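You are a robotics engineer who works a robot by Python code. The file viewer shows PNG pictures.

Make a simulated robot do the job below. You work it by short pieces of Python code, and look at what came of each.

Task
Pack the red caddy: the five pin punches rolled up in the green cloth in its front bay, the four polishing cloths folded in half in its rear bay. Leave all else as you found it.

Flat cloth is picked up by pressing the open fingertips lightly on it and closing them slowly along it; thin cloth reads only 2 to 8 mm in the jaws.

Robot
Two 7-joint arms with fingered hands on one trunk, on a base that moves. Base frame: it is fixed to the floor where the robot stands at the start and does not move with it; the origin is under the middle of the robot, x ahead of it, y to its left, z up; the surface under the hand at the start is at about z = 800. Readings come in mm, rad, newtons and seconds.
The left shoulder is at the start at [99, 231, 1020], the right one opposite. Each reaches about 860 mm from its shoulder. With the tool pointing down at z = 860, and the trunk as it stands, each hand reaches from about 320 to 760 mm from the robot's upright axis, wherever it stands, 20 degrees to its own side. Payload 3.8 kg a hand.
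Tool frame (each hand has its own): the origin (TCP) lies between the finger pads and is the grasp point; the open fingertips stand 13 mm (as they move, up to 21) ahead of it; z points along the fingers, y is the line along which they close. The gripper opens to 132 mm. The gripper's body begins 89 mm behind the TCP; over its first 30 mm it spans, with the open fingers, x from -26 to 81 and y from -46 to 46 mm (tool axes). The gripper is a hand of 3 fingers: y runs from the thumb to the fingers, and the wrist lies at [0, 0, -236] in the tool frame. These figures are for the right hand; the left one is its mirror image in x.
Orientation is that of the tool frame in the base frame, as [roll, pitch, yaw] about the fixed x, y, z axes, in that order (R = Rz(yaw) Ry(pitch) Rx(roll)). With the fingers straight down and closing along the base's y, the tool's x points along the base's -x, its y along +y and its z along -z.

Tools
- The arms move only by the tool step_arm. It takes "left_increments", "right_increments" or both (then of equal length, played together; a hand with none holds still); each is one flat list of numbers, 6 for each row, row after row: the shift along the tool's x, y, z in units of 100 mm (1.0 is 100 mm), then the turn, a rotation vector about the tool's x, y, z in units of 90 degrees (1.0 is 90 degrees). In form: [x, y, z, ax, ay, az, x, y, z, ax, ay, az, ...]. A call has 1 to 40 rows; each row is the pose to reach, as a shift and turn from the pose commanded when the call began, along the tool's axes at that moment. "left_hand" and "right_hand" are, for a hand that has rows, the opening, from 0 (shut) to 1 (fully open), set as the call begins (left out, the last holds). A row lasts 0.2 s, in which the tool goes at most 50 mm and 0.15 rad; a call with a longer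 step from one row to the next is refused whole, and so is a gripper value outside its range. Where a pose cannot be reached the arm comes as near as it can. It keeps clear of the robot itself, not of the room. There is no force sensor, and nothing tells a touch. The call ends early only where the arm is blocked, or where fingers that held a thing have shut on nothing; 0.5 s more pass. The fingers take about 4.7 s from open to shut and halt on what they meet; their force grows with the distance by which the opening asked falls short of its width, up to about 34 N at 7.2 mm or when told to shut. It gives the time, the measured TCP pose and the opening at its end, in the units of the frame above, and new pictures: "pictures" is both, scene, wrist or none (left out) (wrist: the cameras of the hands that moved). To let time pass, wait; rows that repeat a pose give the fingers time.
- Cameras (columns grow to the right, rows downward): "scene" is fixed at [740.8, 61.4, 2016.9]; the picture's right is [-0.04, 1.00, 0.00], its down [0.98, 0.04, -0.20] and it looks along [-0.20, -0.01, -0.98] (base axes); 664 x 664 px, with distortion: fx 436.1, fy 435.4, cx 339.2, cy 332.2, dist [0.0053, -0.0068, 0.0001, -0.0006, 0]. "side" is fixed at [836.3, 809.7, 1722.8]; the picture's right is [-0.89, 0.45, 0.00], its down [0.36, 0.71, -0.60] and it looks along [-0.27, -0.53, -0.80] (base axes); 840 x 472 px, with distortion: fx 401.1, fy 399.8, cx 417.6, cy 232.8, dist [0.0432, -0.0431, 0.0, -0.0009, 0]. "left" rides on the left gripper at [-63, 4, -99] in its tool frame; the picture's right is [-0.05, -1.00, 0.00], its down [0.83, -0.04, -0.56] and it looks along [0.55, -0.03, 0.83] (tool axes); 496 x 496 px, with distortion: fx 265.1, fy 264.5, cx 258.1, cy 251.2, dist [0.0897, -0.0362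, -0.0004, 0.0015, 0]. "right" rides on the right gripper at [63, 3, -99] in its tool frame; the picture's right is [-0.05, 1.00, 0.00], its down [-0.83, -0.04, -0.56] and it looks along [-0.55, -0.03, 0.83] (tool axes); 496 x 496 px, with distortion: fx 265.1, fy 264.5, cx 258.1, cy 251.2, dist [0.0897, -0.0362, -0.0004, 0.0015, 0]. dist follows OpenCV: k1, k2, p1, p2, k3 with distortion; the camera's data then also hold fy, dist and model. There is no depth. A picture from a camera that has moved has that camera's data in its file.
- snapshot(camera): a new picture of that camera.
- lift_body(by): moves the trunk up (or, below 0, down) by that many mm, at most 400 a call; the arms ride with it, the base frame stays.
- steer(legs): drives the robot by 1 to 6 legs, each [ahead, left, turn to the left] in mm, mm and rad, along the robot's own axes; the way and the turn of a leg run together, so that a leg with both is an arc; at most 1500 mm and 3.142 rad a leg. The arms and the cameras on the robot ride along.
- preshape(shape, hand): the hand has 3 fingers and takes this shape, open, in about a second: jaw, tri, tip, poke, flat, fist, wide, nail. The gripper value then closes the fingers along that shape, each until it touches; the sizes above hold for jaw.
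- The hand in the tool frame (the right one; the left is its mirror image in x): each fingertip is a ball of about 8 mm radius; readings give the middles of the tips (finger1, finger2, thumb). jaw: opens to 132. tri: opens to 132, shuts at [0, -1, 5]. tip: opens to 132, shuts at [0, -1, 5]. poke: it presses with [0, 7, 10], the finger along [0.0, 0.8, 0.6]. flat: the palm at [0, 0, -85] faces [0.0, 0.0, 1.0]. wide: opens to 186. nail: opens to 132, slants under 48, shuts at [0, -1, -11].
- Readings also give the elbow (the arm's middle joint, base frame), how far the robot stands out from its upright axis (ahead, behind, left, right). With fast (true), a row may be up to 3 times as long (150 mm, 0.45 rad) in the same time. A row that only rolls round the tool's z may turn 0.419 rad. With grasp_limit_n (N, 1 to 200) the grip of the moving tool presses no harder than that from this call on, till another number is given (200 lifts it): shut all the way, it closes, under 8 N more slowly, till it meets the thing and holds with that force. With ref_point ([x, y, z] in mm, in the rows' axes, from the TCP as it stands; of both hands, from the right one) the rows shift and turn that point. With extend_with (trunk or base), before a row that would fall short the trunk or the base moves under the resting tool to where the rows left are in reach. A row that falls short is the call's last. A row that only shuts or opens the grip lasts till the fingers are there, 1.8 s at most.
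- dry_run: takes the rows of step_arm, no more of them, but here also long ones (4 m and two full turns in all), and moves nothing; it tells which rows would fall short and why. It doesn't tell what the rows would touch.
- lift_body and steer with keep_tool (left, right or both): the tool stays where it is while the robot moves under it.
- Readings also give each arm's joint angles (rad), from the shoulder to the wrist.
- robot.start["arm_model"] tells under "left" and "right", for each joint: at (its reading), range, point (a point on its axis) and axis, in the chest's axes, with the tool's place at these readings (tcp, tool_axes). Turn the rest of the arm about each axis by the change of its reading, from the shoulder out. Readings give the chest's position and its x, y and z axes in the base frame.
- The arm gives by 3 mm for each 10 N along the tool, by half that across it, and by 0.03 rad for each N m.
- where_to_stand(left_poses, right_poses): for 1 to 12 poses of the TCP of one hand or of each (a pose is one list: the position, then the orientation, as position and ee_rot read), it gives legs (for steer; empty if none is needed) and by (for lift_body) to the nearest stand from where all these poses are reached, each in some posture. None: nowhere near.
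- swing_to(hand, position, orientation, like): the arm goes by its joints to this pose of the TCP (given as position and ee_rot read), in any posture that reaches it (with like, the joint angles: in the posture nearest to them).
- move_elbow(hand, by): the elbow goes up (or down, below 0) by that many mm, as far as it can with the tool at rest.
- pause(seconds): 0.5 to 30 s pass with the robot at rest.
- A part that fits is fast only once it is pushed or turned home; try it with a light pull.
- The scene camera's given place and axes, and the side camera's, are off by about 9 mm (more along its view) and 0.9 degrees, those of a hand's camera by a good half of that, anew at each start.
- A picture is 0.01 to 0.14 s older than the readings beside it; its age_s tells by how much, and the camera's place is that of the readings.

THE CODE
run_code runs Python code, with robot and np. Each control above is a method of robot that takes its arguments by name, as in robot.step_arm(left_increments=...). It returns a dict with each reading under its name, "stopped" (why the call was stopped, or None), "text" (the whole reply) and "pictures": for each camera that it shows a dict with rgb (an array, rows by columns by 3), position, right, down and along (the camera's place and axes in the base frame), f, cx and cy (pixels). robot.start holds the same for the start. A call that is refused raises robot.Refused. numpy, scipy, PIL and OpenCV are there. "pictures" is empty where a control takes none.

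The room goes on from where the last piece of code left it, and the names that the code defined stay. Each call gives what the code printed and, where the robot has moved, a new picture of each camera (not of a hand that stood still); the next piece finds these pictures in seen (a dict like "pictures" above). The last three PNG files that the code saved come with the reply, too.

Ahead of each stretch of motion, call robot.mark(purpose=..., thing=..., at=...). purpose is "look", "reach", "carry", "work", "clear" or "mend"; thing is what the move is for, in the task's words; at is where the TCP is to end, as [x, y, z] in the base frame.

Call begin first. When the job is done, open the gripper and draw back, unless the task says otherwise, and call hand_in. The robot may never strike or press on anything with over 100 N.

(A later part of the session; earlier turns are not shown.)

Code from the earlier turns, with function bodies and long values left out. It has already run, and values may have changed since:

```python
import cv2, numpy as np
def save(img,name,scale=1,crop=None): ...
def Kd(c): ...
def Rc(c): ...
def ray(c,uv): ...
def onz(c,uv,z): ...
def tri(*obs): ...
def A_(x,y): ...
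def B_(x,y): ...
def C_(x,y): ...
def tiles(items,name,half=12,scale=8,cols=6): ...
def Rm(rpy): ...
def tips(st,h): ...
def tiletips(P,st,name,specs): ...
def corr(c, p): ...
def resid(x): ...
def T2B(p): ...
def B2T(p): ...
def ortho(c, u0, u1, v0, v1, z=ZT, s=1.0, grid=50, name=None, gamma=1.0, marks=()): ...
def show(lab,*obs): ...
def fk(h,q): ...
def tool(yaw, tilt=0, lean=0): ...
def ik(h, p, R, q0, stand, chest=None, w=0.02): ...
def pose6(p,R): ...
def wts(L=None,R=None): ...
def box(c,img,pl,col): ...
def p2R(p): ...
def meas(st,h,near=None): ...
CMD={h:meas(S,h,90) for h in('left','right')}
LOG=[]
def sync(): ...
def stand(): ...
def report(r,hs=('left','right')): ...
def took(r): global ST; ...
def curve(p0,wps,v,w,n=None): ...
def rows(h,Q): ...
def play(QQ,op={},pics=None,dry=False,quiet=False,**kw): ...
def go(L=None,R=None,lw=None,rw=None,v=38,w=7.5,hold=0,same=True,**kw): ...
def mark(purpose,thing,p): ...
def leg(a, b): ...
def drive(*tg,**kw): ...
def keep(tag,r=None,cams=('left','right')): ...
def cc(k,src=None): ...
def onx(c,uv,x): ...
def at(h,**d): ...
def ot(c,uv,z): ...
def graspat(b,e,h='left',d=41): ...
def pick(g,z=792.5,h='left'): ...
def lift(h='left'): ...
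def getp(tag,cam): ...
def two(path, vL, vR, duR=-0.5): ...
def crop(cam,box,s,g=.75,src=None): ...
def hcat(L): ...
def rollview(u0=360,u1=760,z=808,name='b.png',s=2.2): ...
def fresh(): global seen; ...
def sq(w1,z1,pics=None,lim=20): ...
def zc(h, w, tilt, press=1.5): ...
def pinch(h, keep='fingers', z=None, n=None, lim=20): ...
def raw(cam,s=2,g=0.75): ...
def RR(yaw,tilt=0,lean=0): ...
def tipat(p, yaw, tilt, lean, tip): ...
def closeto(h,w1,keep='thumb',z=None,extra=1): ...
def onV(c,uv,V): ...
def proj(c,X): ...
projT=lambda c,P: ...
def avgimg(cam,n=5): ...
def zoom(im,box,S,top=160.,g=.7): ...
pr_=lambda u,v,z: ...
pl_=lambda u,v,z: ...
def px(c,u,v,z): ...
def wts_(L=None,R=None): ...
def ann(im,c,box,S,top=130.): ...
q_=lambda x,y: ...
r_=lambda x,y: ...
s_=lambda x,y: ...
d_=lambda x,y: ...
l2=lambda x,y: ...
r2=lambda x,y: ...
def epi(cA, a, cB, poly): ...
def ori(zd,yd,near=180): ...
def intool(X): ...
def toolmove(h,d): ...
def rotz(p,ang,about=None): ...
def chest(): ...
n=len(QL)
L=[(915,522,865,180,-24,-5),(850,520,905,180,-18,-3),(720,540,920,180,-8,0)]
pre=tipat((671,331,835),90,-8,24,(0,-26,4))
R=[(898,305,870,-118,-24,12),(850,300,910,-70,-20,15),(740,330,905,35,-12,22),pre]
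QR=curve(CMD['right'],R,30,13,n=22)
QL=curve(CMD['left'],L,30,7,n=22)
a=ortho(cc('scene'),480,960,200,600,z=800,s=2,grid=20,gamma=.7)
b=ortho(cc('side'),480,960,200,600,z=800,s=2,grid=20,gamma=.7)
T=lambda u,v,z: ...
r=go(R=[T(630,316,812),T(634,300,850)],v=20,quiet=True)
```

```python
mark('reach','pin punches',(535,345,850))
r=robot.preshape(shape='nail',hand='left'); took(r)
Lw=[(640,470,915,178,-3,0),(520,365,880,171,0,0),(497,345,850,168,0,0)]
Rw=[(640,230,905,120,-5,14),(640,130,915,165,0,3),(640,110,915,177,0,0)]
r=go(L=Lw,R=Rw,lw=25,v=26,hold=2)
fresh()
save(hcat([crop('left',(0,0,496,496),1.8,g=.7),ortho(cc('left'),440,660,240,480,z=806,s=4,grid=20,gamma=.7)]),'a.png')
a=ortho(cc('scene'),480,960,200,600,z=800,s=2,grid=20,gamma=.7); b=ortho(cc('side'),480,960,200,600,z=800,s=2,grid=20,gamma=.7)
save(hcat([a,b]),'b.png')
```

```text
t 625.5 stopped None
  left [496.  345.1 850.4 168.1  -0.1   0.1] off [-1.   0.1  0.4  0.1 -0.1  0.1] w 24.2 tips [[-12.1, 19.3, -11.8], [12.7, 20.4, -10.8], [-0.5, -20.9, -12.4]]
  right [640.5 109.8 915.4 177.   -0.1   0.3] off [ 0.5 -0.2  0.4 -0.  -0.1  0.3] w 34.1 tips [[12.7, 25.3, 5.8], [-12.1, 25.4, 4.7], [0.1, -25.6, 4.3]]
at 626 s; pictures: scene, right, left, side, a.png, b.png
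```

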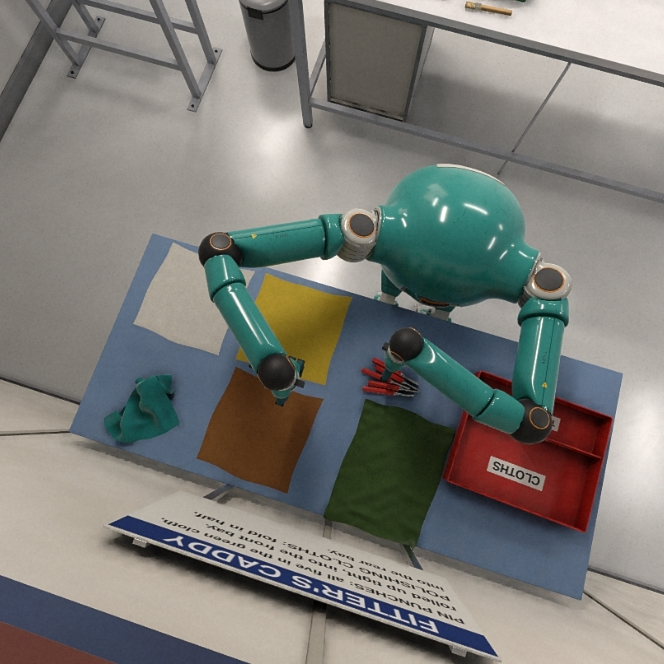

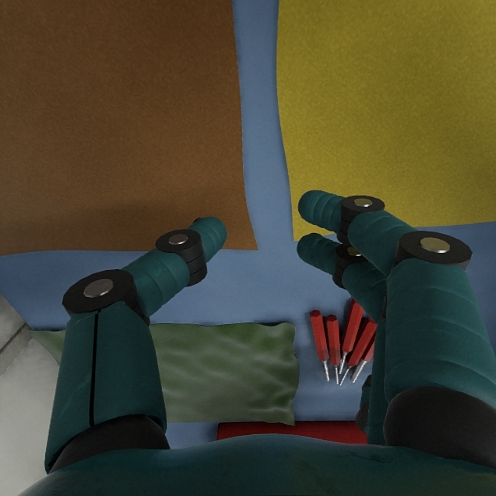

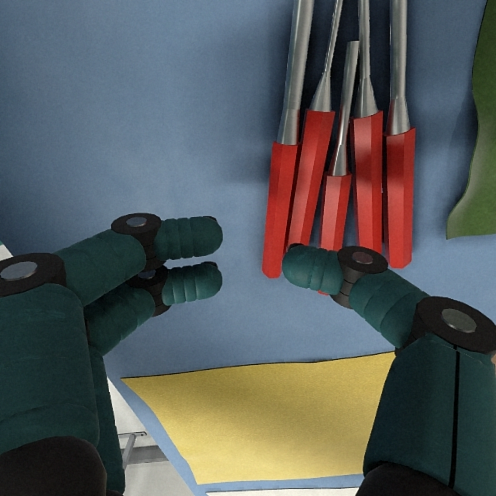

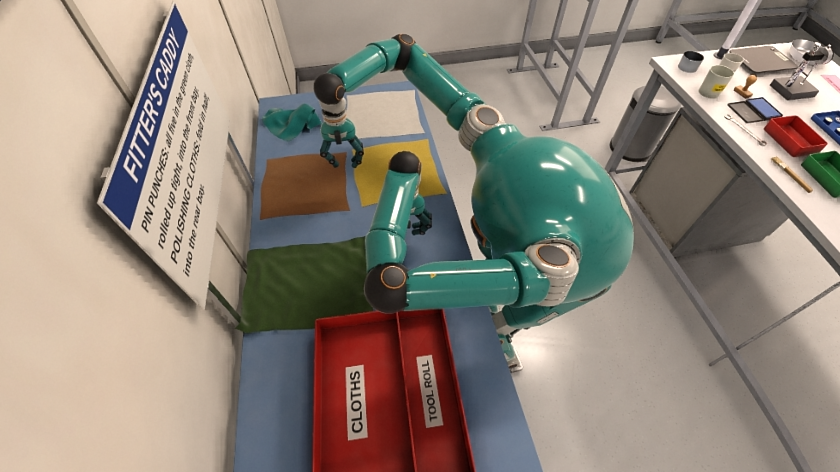

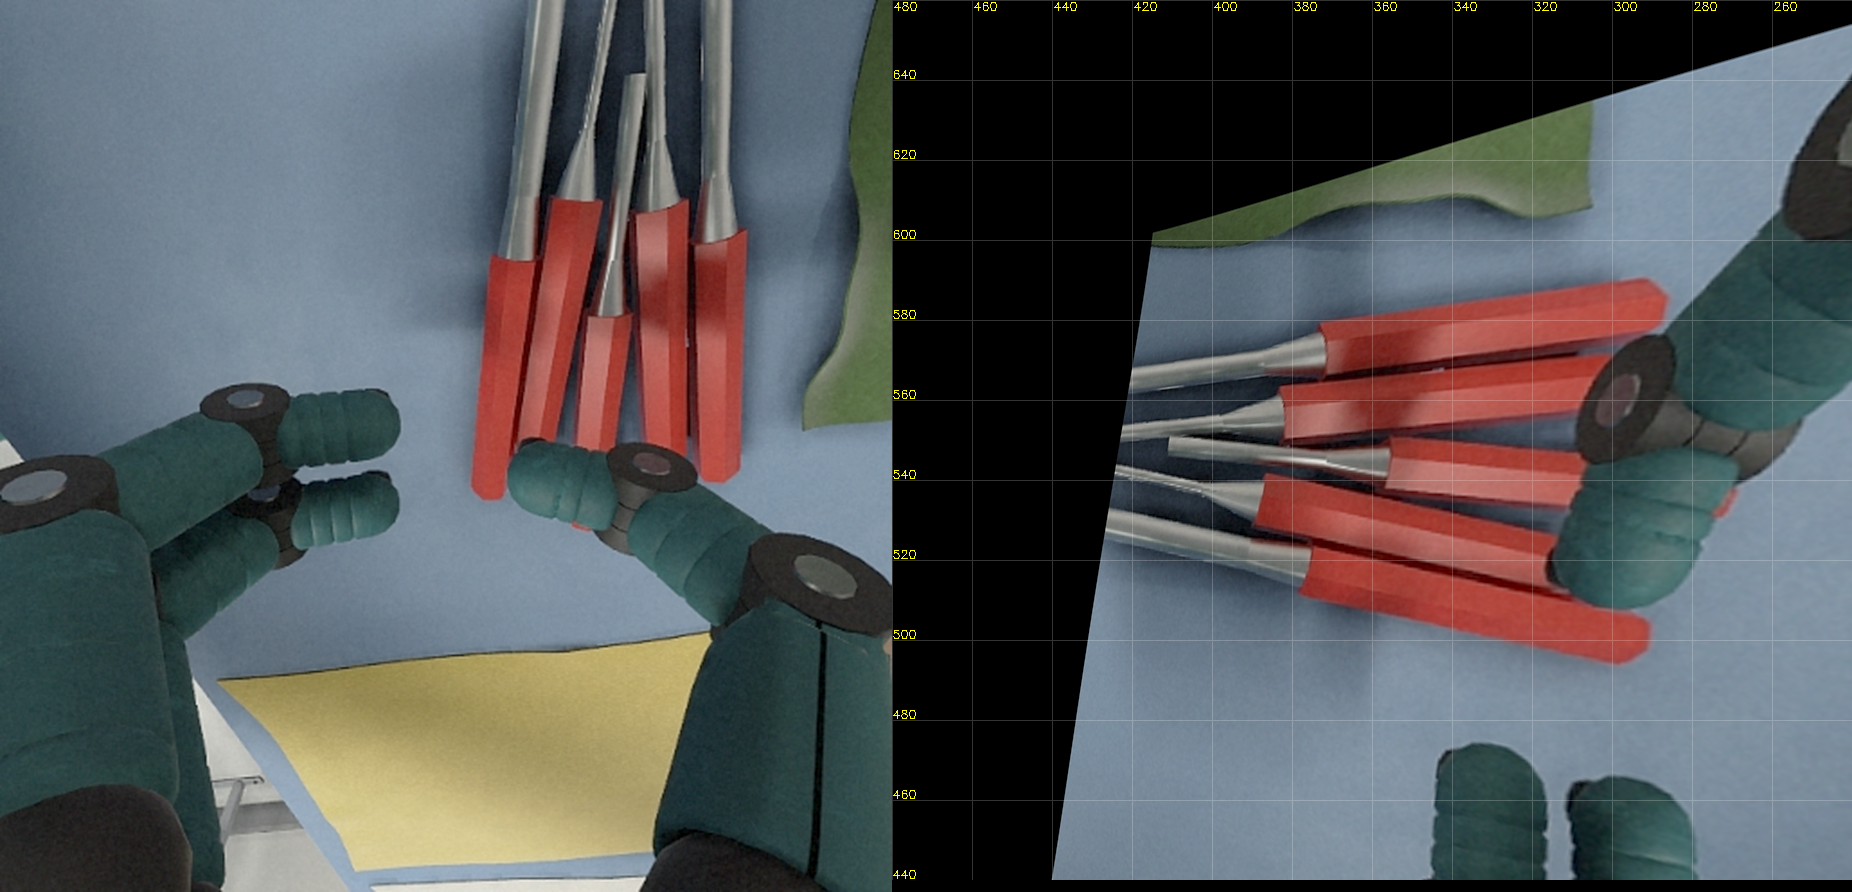

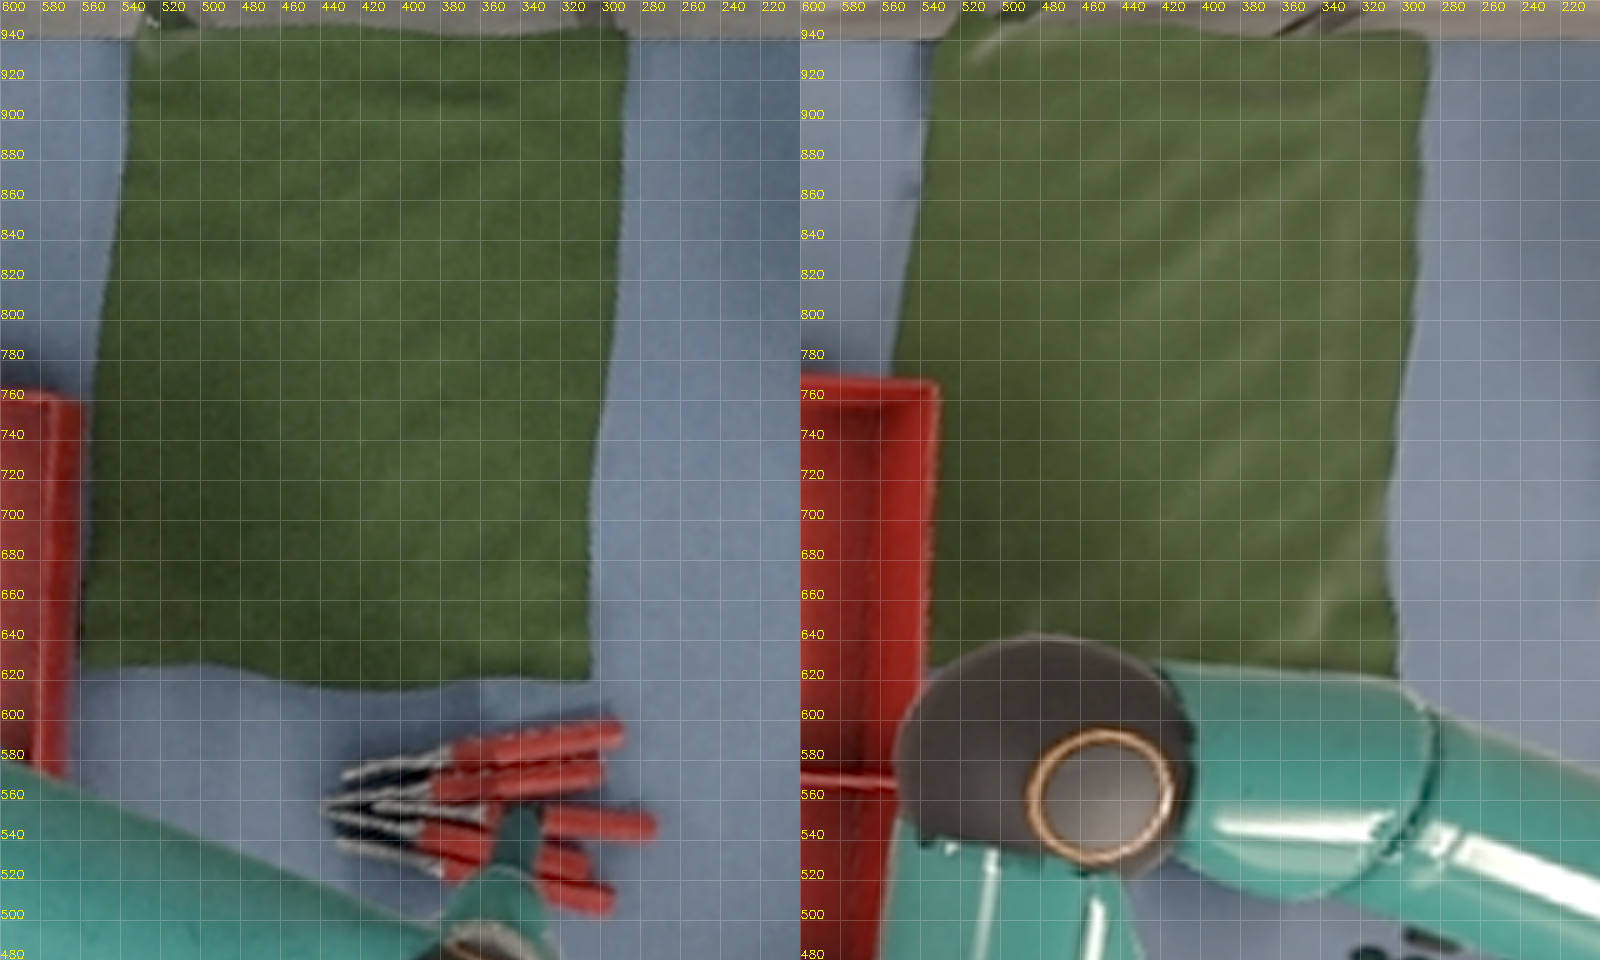

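```python
def yv(yaw): return np.array([np.cos(np.radians(yaw)),np.sin(np.radians(yaw))])
def drawoff(c,yaw,dist=38,z=805.5,yaw1=None):
    y=yv(yaw); p=np.array(c)+y*21
    go(L=[(*p,822,yaw),(*p,z,yaw)],v=14)
    q=p+y*dist
    go(L=[(*q,z,yaw)],v=11)
    g=np.array(c)+y*(dist-2.5)
    go(L=[(*(q-y*2),815,yaw),(*g,820,yaw)],v=14,quiet=True)
def lview(u0=420,u1=640,v0=240,v1=470,z=806):
    fresh()
    save(hcat([crop('left',(60,0,460,400),2.2,g=.7),ortho(cc('left'),u0,u1,v0,v1,z=z,s=4,grid=10,gamma=.7,marks=[CMD['left'][:2]])]),'a.png')
mark('reach','pin punches',(474,340,795))
drawoff((509,333),168); lview()
```

```text
t 627.2 stopped None
  left [488.8 337.  809.  168.1  -0.3   0. ] off [ 0.3 -0.3  3.5  0.1 -0.3  0. ] w 25.1 tips [[-12.1, 19.3, -11.8], [12.7, 20.4, -10.8], [-0.5, -20.0, -13.5]]
t 628.9 stopped None
  left [451.  345.9 805.9 168.1  -0.1   0.2] off [-0.3  0.6  0.4  0.1 -0.1  0.2] w 25.4 tips [[-12.1, 19.3, -11.8], [12.7, 20.4, -10.8], [0.2, -22.0, -10.9]]
at 630 s; pictures: scene, left, side, a.png
```

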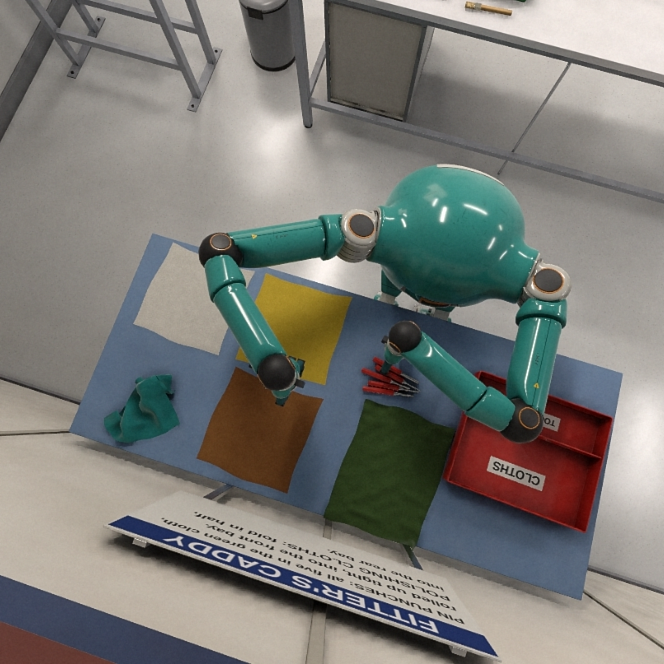

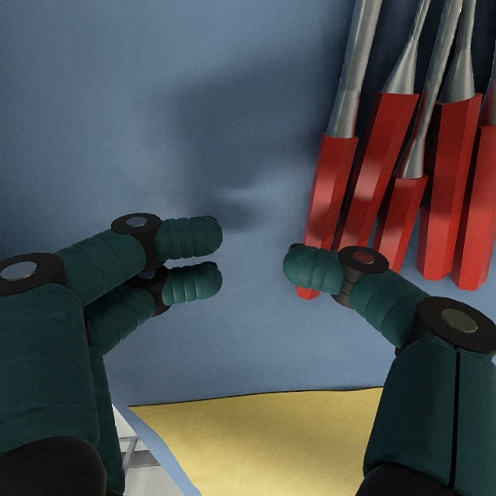

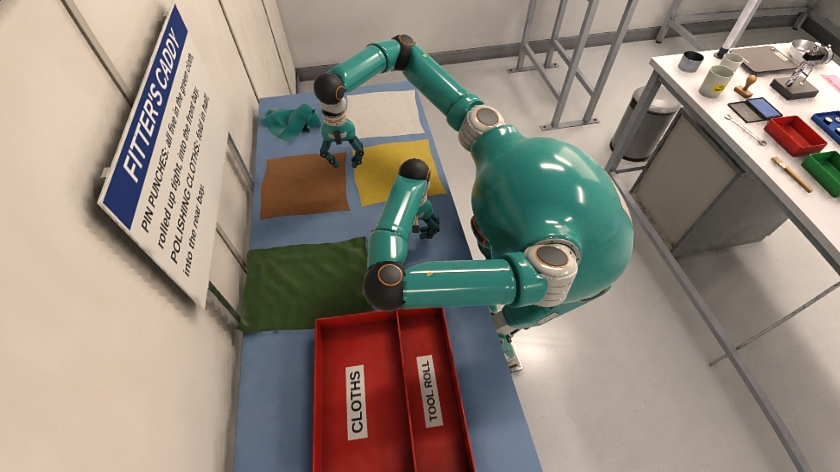

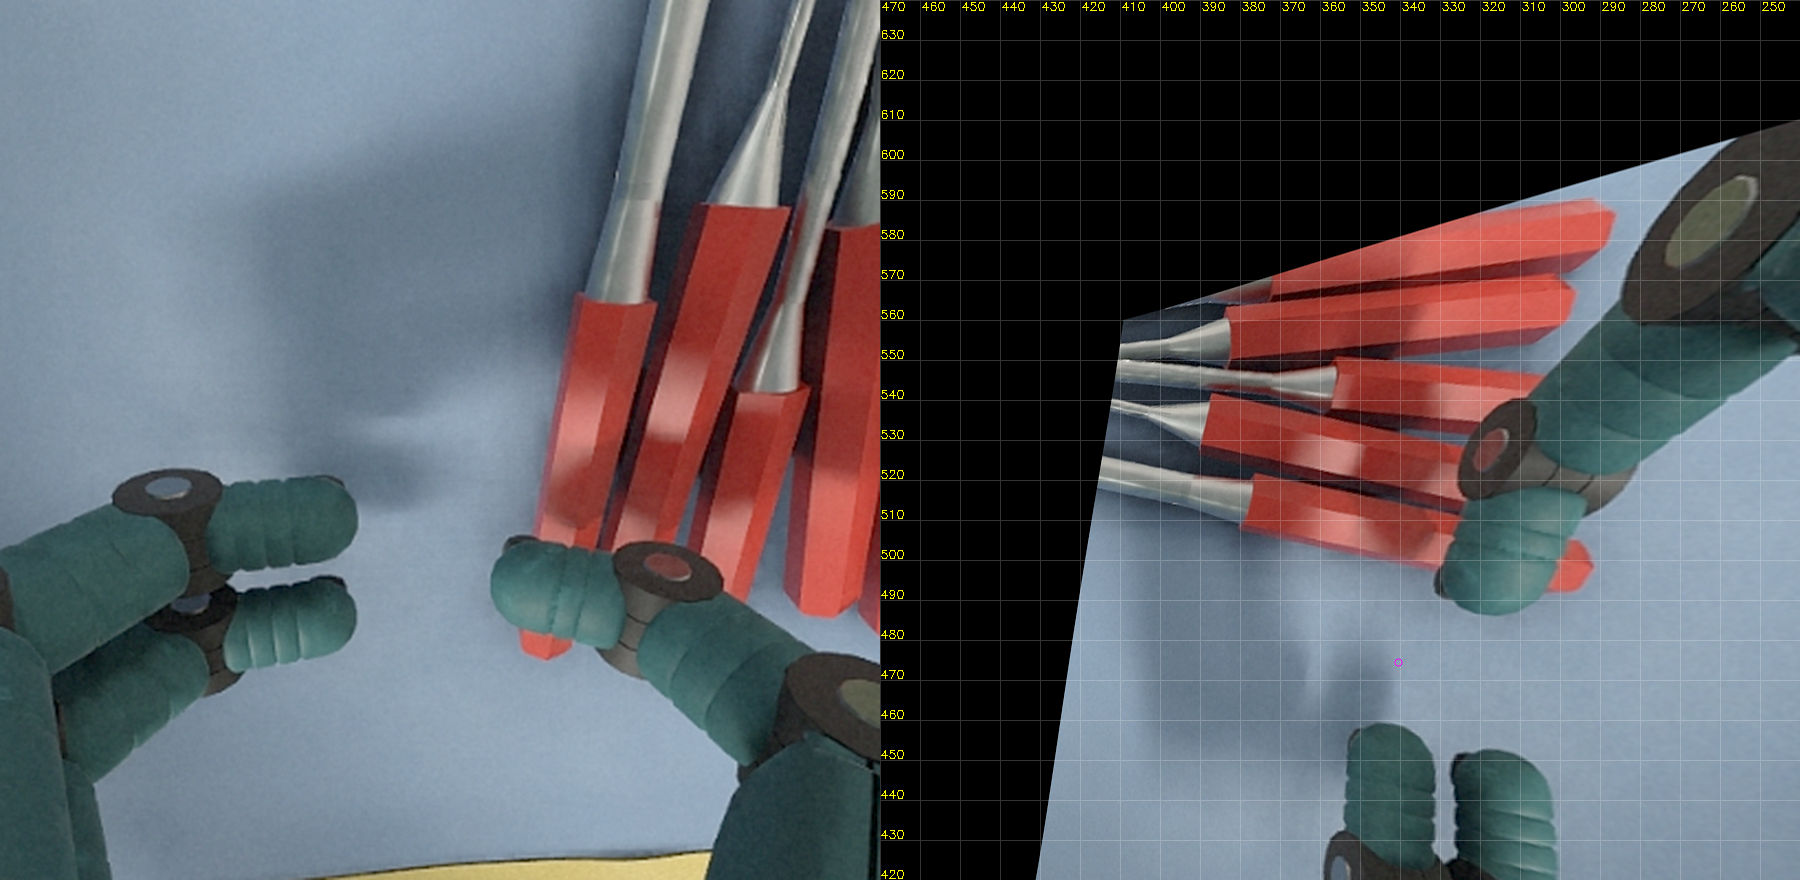

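```python
def TH_(u,v,z,yaw,off=35.5): return (*(np.array([u,v])+yv(yaw)*off),z,yaw)
mark('reach','pin punches',(470,340,795))
r=go(L=[at('left',dz=8,dv=-8),TH_(512,294,832,169)],lw=53,v=12,hold=1)
r=go(L=[TH_(512.5,294,815,169),TH_(508,295,814.5,169),TH_(493,298,814.5,169)],v=7)
r=go(L=[TH_(497,305,824,169),TH_(506,326,826,169)],v=12)
lview()
```

```text
t 631.9 stopped None
  left [476.6 300.7 832.9 168.7  -0.1  -0.1] off [-0.6 -0.1  0.9 -0.3 -0.1 -0.1] w 51.8 tips [[-11.9, 34.5, -7.2], [12.3, 33.7, -8.9], [-0.2, -34.8, -9.1]]
t 634.0 stopped None
  left [457.8 304.9 815.2 168.7  -0.2  -0.2] off [-0.3  0.1  0.7 -0.3 -0.2 -0.2] w 51.8 tips [[-11.9, 34.5, -7.2], [12.3, 33.7, -8.9], [-0.2, -34.8, -9.1]]
t 635.4 stopped None
  left [471.3 333.  826.6 168.7  -0.2  -0.2] off [ 0.1  0.2  0.6 -0.3 -0.2 -0.2] w 51.8 tips [[-11.9, 34.5, -7.2], [12.3, 33.7, -8.9], [-0.2, -34.8, -9.1]]
at 635 s; pictures: scene, left, side, a.png
```

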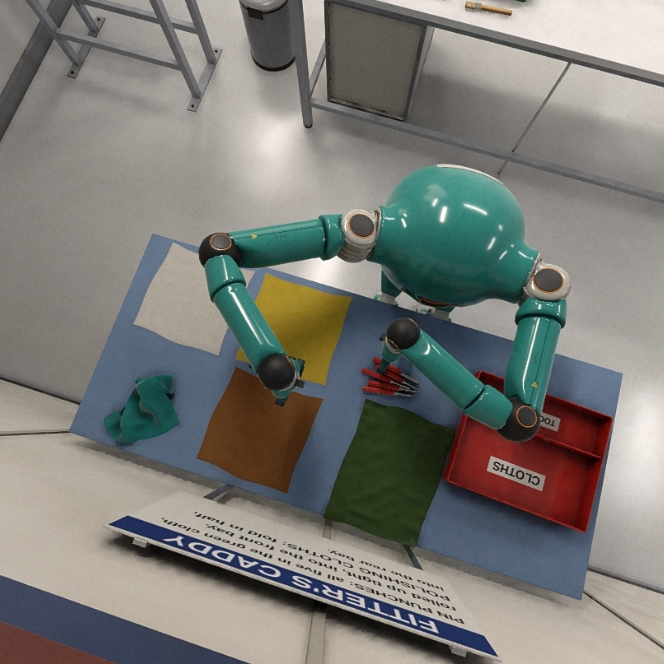

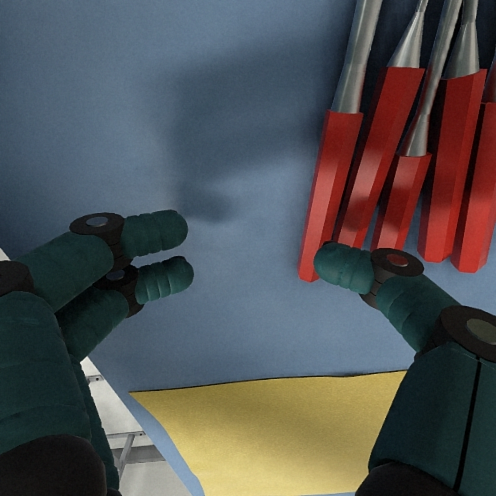

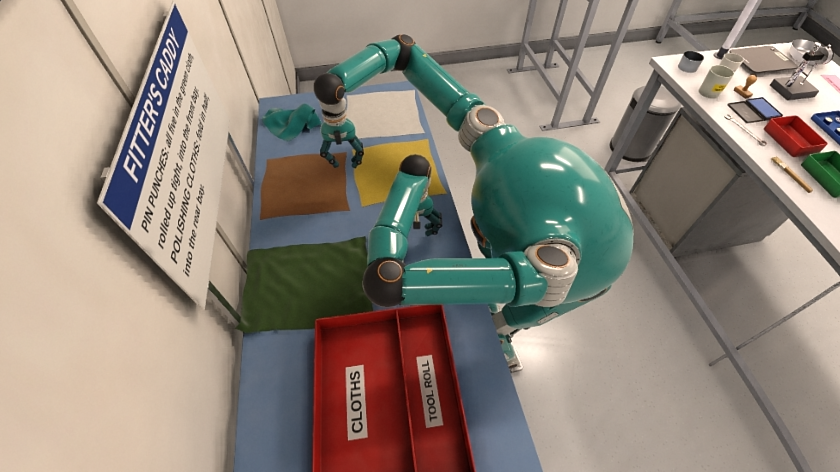

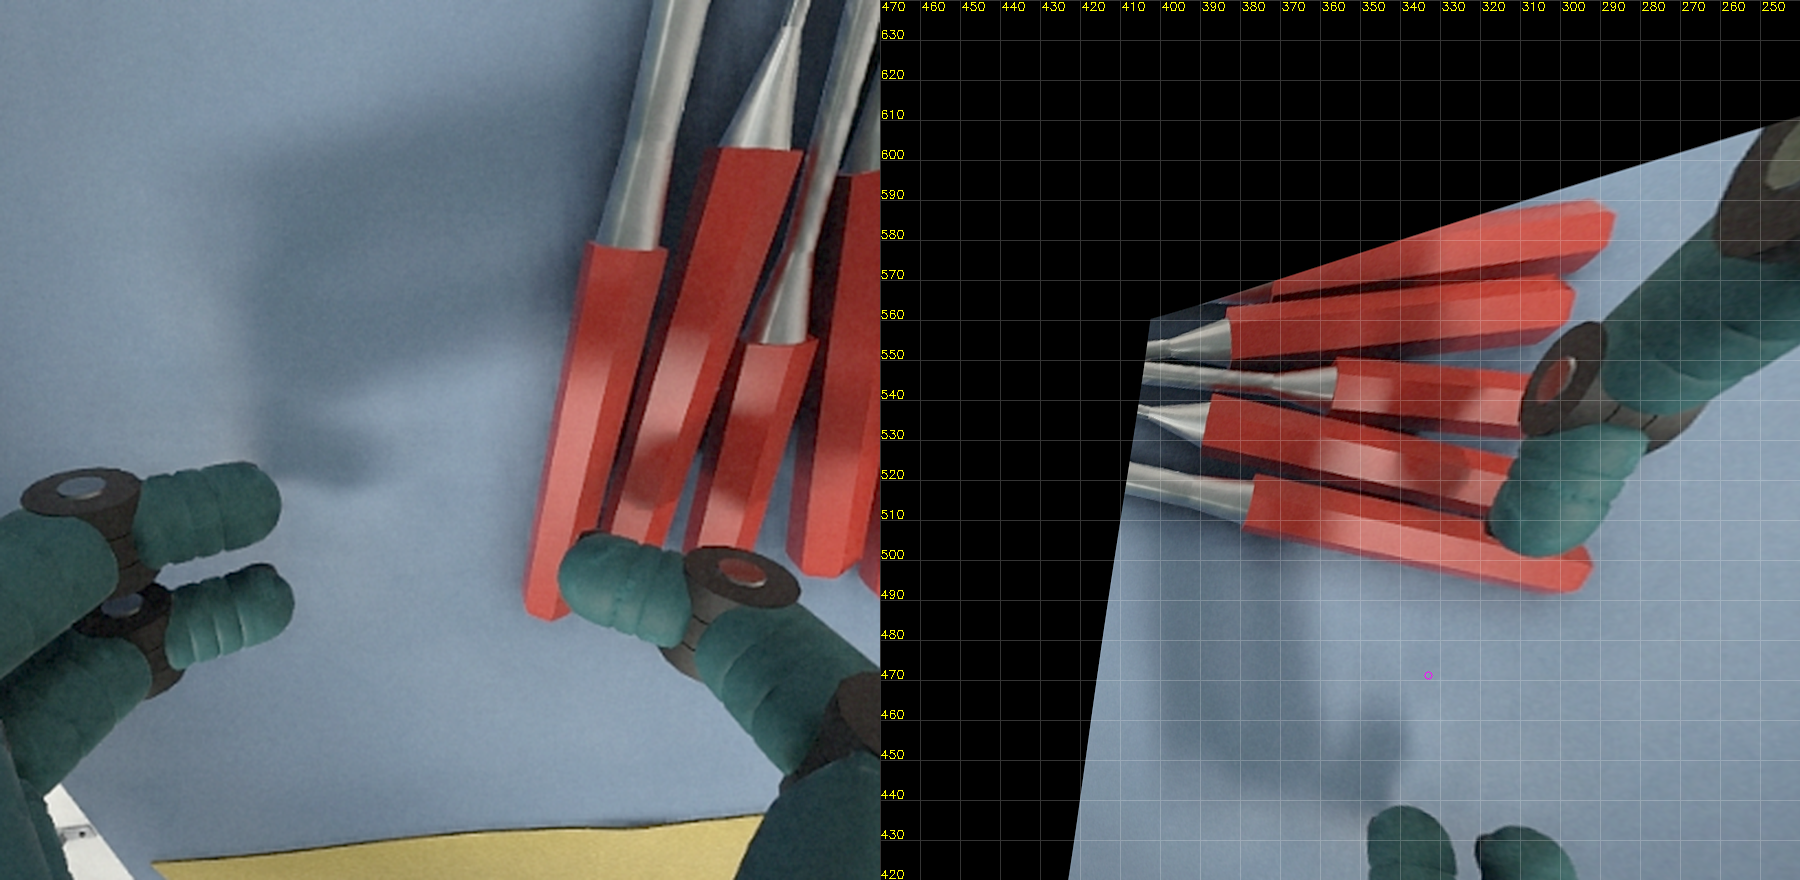

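```python
for u in (420,400,380):
    go(L=[(u,345,815,169)],dry=True)
print(sorted({(l[h+'_width'],l[h+'_fingertips'][2][1],l[h+'_fingertips'][2][2]) for l in LOG for h in('left','right') if l.get(h+'_shape')=='nail' and l[h+'_width']>30}))
```

```text
4 rows: every row is in reach
left fingertips at the last pose, as now bent (base frame): [[471.0, 246.0, 823.0], [461.0, 224.0, 824.0], [528.0, 203.0, 825.0]]
4 rows: every row is in reach
left fingertips at the last pose, as now bent (base frame): [[452.0, 251.0, 823.0], [442.0, 229.0, 824.0], [509.0, 209.0, 825.0]]
5 rows: left hand would fall short: row 4, 5 (row 4: the arm would meet the robot's body; short by 7.0 mm and 0.0 rad; the last pose is in reach with the trunk moved by 50.0 mm; with extend_with the robot looks for a place from which the rows are in reach)
left fingertips at the last pose, as now bent (base frame): [[432.0, 256.0, 823.0], [423.0, 235.0, 824.0], [490.0, 214.0, 825.0]]
[(35.3, -29.1, -12.4), (51.8, -34.8, -9.1), (64.5, -35.8, -1.6), (67.6, -33.6, -0.1), (75.0, -46.2, 4.4), (79.0, -49.2, 4.3), (90.5, -54.5, 3.7), (124.0, -72.2, 5.5), (124.0, -71.6, 4.6), (130.5, -75.6, 4.1), (131.4, -73.7, 4.3), (131.8, -75.1, 4.0), (131.8, -69.9, 6.5)]
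at 635 s; pictures: scene, side
```

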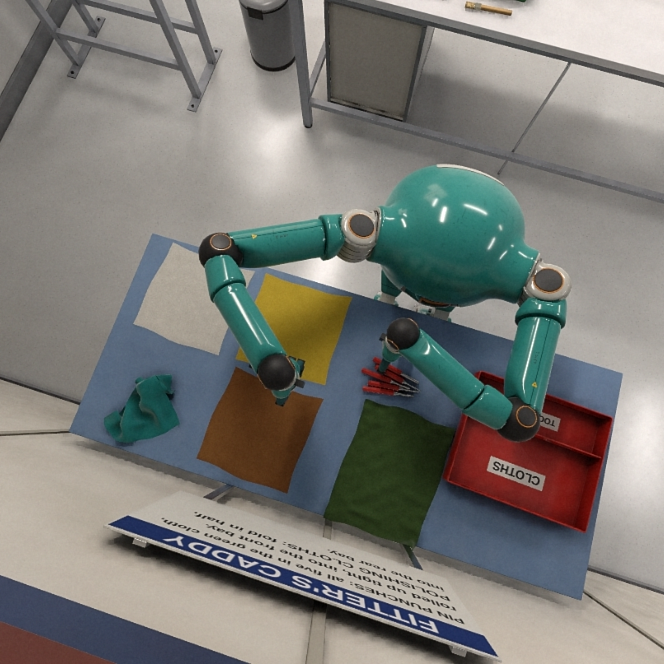

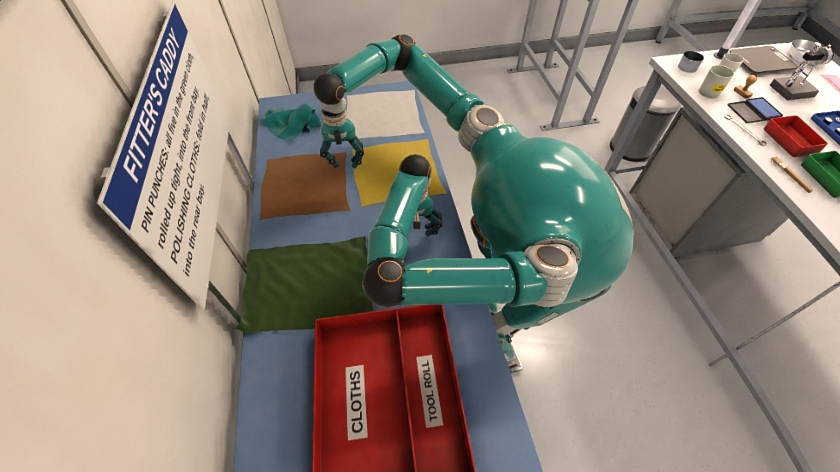

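```python
TH2=lambda u,v,z,yaw: TH_(u,v,z,yaw,46.7)
r=go(L=[TH2(509,310,836,169),TH2(512.5,294,832,169)],lw=76,v=10,hold=1)
assert r['left_fingertips'][2][2]>2
r=go(L=[TH2(512.5,294,815,169),TH2(508,295,814.5,169),TH2(492,299,814.5,169)],v=7,quiet=True)
r=go(L=[TH2(496,305,826,169),TH2(506,326,829,169)],v=12,quiet=True)
lview()
```

```text
t 637.0 stopped None
  left [466.6 302.9 832.2 168.7  -0.1  -0.1] off [-0.1 -0.   0.2 -0.3 -0.1 -0.1] w 76.3 tips [[-12.2, 46.2, 5.4], [11.6, 45.3, 5.0], [0.4, -46.5, 3.8]]
at 640 s; pictures: scene, left, side, a.png
```

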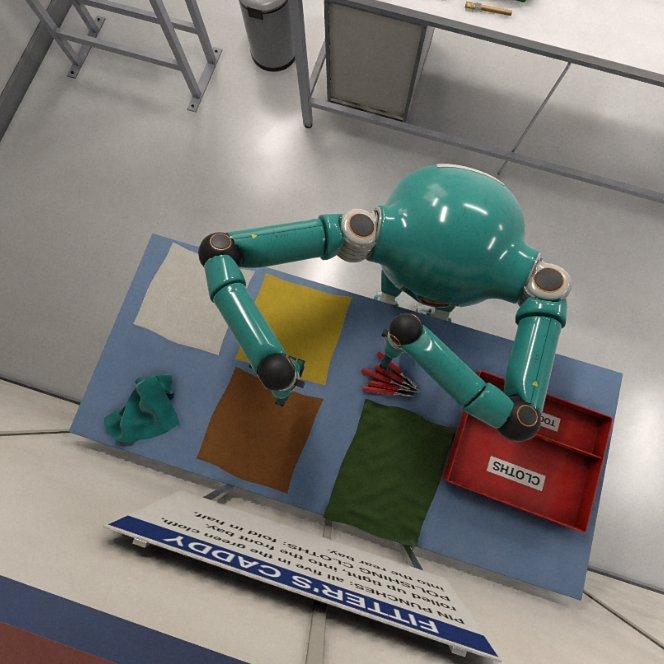

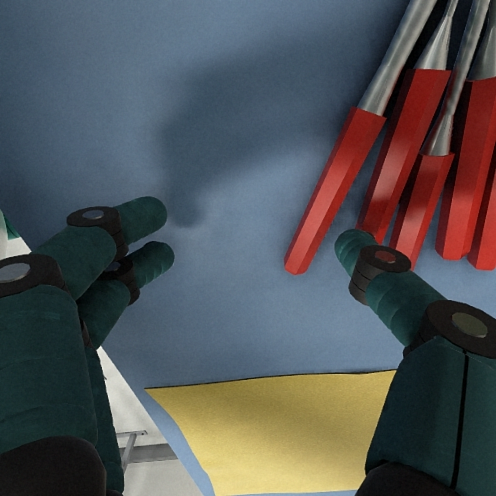

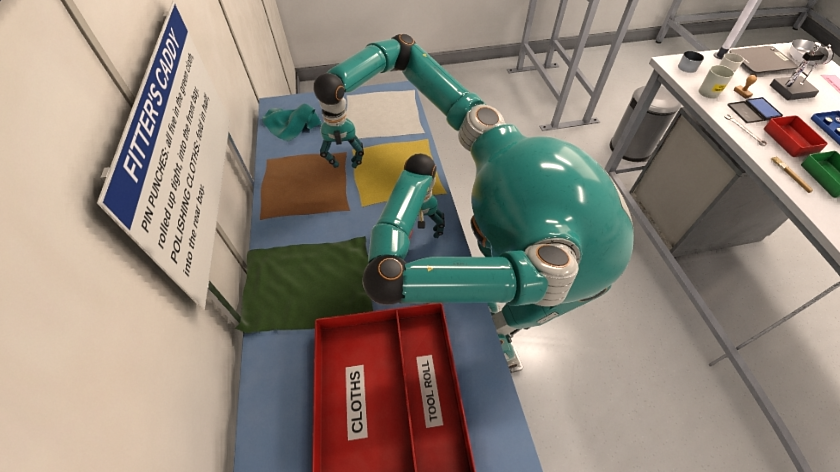

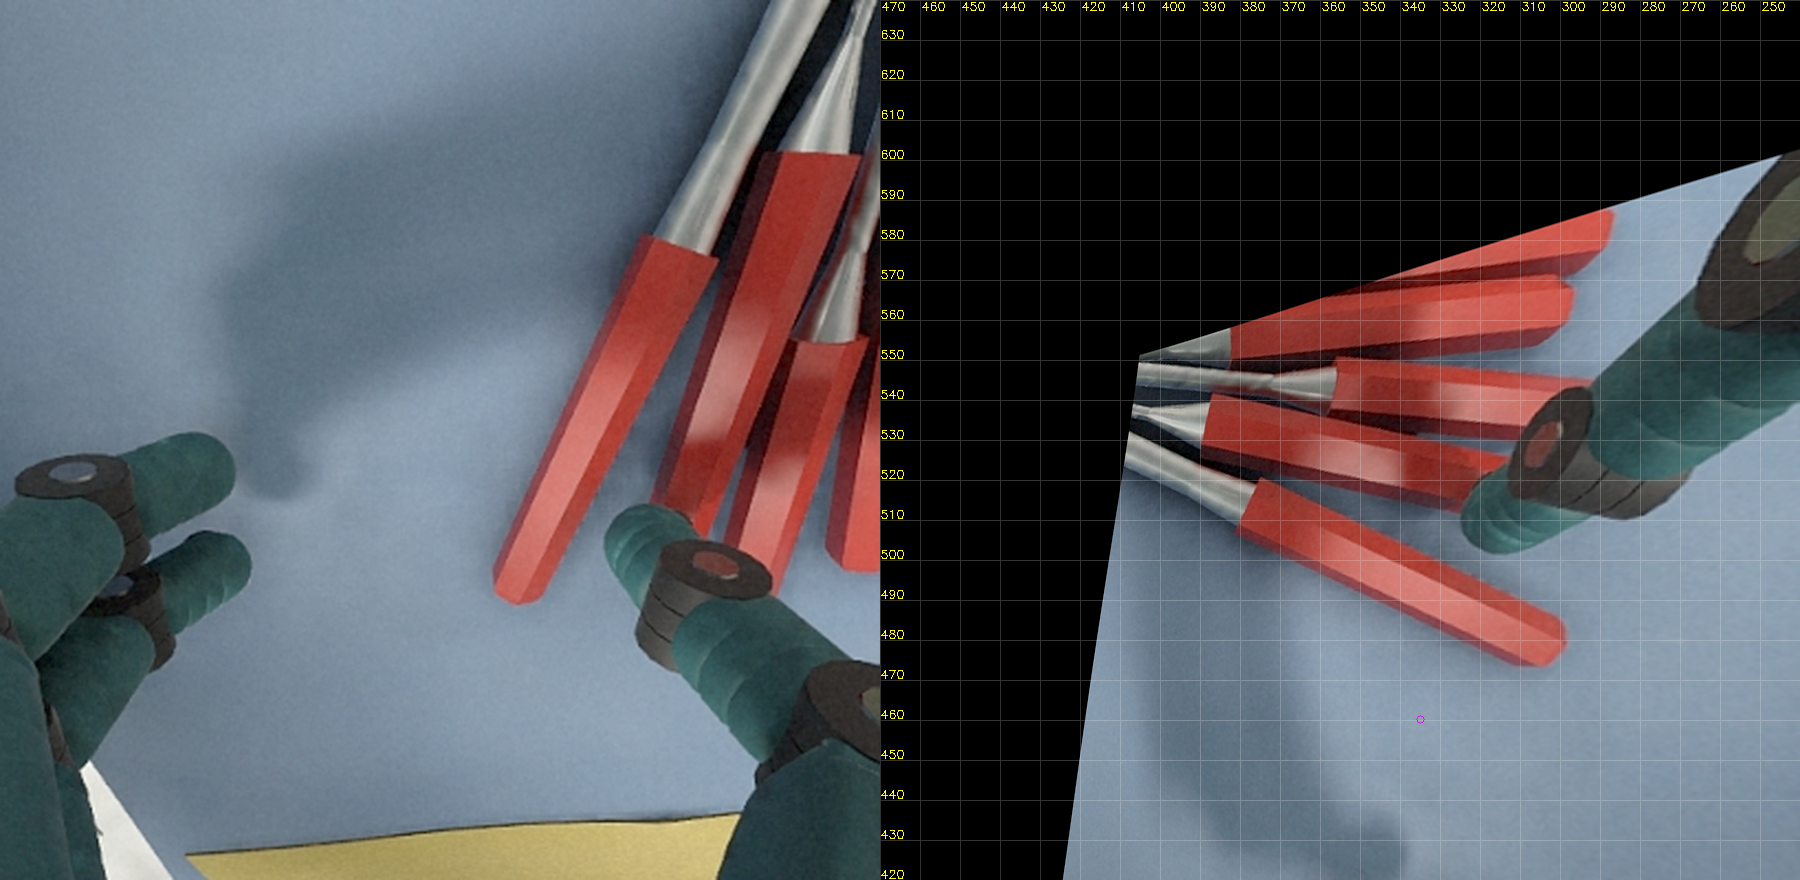

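```python
def hookout(c,yaw,dist=42,zz=815.5,pre=[]):
    y=yv(yaw); c=np.array(c,float); e=c+y*dist
    go(L=pre+[TH2(*c,828,yaw),TH2(*c,zz,yaw),TH2(*(c+y*6),zz-1,yaw),TH2(*e,zz-1,yaw)],v=9,quiet=True)
    g=e+y*(12.5-2.5)
    go(L=[TH2(*(e-y*3),826,yaw),(*g,826,yaw)],lw=25,v=8,hold=1,quiet=True)
hookout((507,336),158); lview(400,620)
```

```text
at 645 s; pictures: scene, left, side, a.png
```

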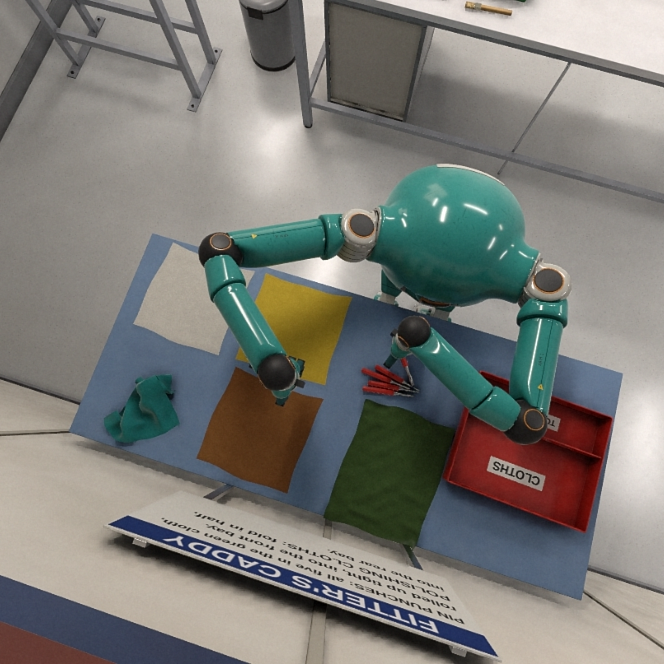

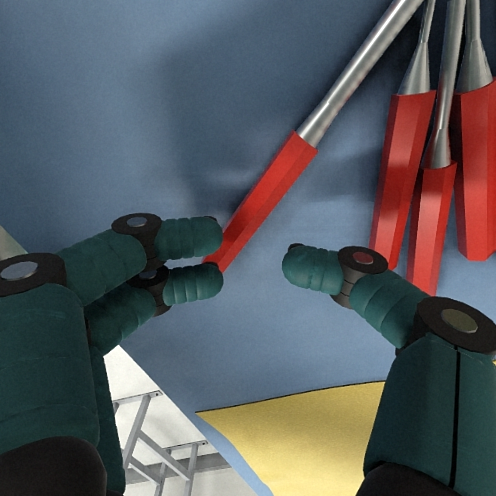

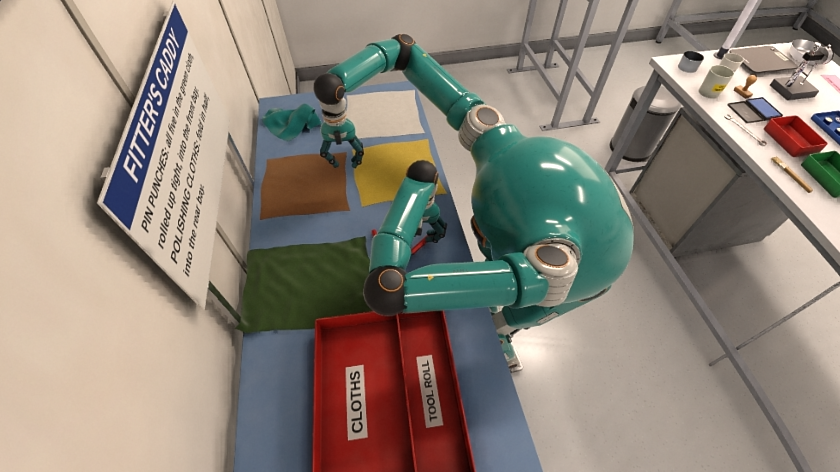

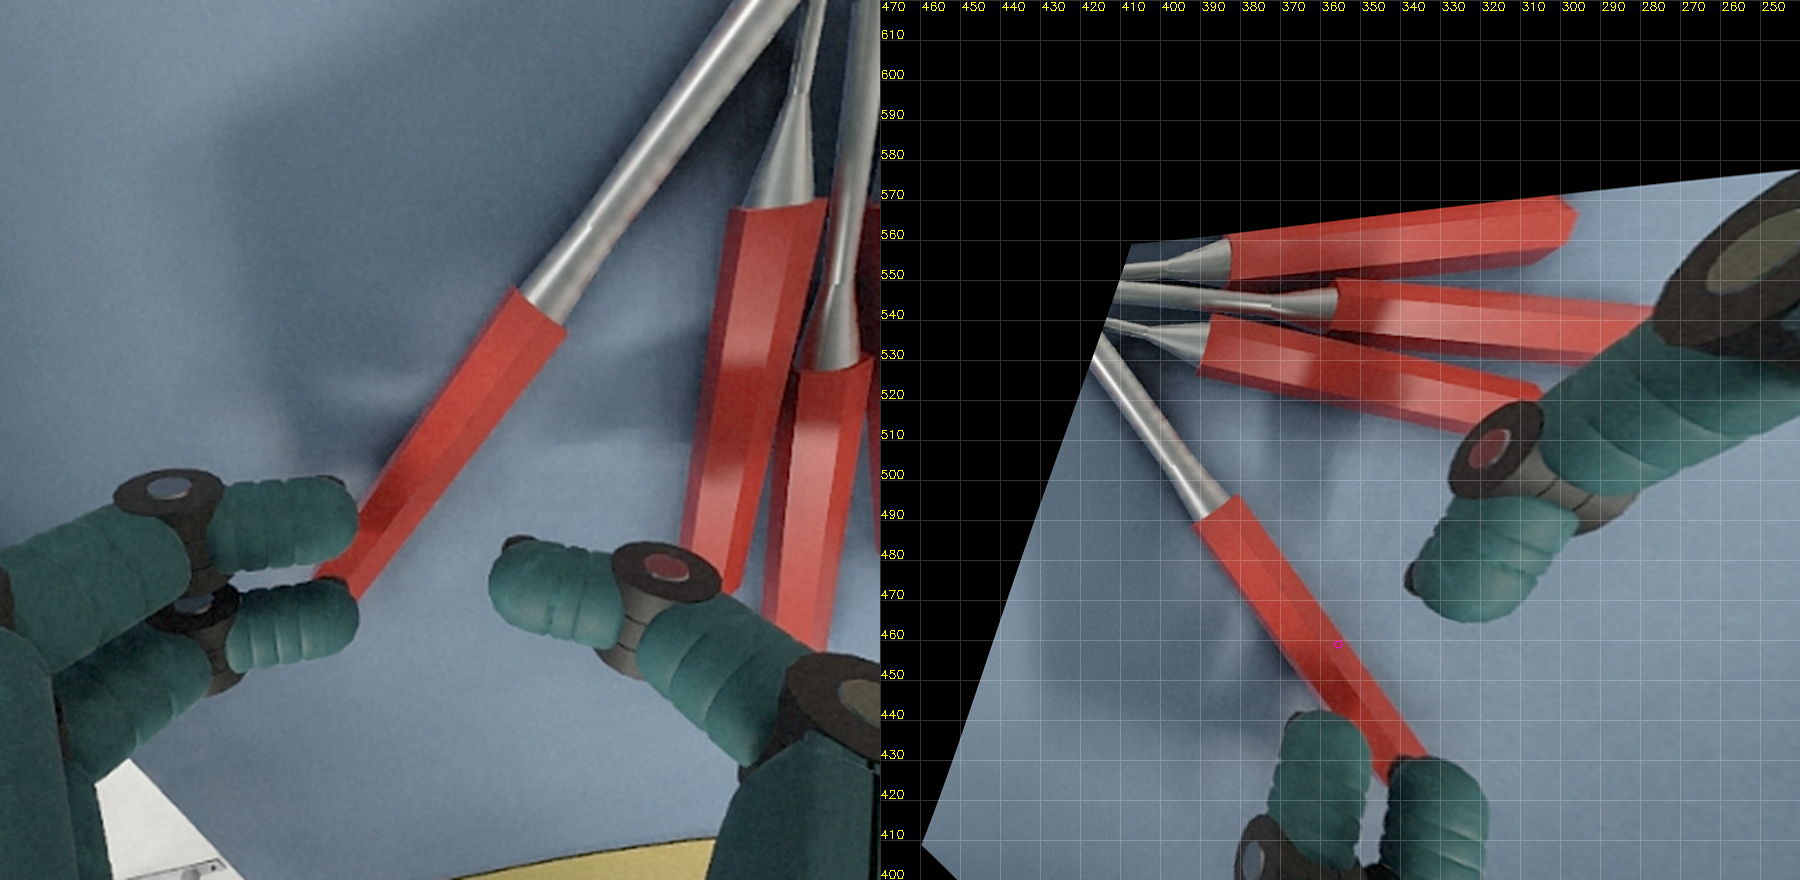

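```python
def place(U,d,nxt,lw=None):
    # punch axis through (U at V=405), butt at V=362
    V=362+d; u=U+(V-405)*.052+2.5
    mark('carry','pin punches',(u,V,811))
    p=CMD['left']
    r=go(L=[(p[0]+6,p[1]+2,p[2]+22,p[3]+(177-p[3])*.1),((p[0]+u)/2,(p[1]+V)/2,852,p[3]+(177-p[3])*.65),(u-8,V,835,177),(u,V,811,177)],v=26)
    assert r['left_width']>3
    play({'left':np.array([at('left')]*3)},{'left':24},quiet=True)
def pickup(b,e,d):
    g=graspat(np.array(b,float),np.array(e,float),'left',d); print(np.round(g,1))
    mark('reach','pin punches',(g[0],g[1],795))
    go(L=[(g[0],g[1],max(CMD['left'][2]-6,818),g[2])],quiet=True) if abs(g[2]-CMD['left'][3])>12 else None
    pick(g)
    r=play({'left':np.array([at('left',dz=z) for z in [1,3,7,14,22]])})
    return r
r=pickup((425.7,335.8),(493,386),47)
if r['left_width']>3:
    place(778.5,47,None)
    mark('reach','pin punches',(490,320,830))
    r=go(L=[at('left',dz=22),(690,385,870,175),(540,330,865,170),TH2(527,307,840,170)],lw=None,v=30)
    lview(420,640)
    save(hcat([ortho(cc('scene'),400,960,200,600,z=800,s=1.6,grid=20,gamma=.7),ortho(cc('side'),400,960,200,600,z=800,s=1.6,grid=20,gamma=.7)]),'b.png')
```

```text
[464.9 361.9 126.7]
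t 647.9 stopped None
  left [464.  361.3 796.2 126.8   0.1  -0.1] off [-0.8 -0.6  3.7  0.   0.1 -0.1] w 24.5 tips [[-12.5, 20.3, -10.9], [12.2, 20.2, -10.9], [-0.4, -21.2, -12.2]]
t 648.8 stopped None
  left [463.7 361.4 797.  126.8   0.1  -0.1] off [-1.2 -0.5  2.3  0.   0.1 -0.1] w 12.4 tips [[-12.2, 13.0, -11.0], [11.1, 13.6, -10.6], [-0.8, -15.0, -12.0]]
t 650.3 stopped None
  left [464.5 362.  817.1 126.9   0.2  -0. ] off [-0.4  0.1  0.4  0.2  0.2 -0. ] w 9.0 tips [[-12.3, 11.8, -10.6], [12.5, 11.9, -12.4], [0.3, -14.0, -12.0]]
t 653.9 stopped None
  left [781.  408.9 811.7 176.7  -0.2  -0.1] off [-0.2 -0.1  0.7 -0.3 -0.2 -0.1] w 7.4 tips [[-12.0, 11.1, -10.1], [12.0, 10.7, -10.9], [-0.3, -13.9, -10.7]]
t 658.8 stopped None
  left [480.4 315.4 840.3 170.   -0.1   0.2] off [-0.6  0.3  0.3  0.  -0.1  0.2] w 23.2 tips [[-12.4, 19.7, -10.6], [11.6, 20.1, -11.4], [-0.4, -21.9, -12.3]]
at 659 s; pictures: scene, left, side, a.png, b.png
```

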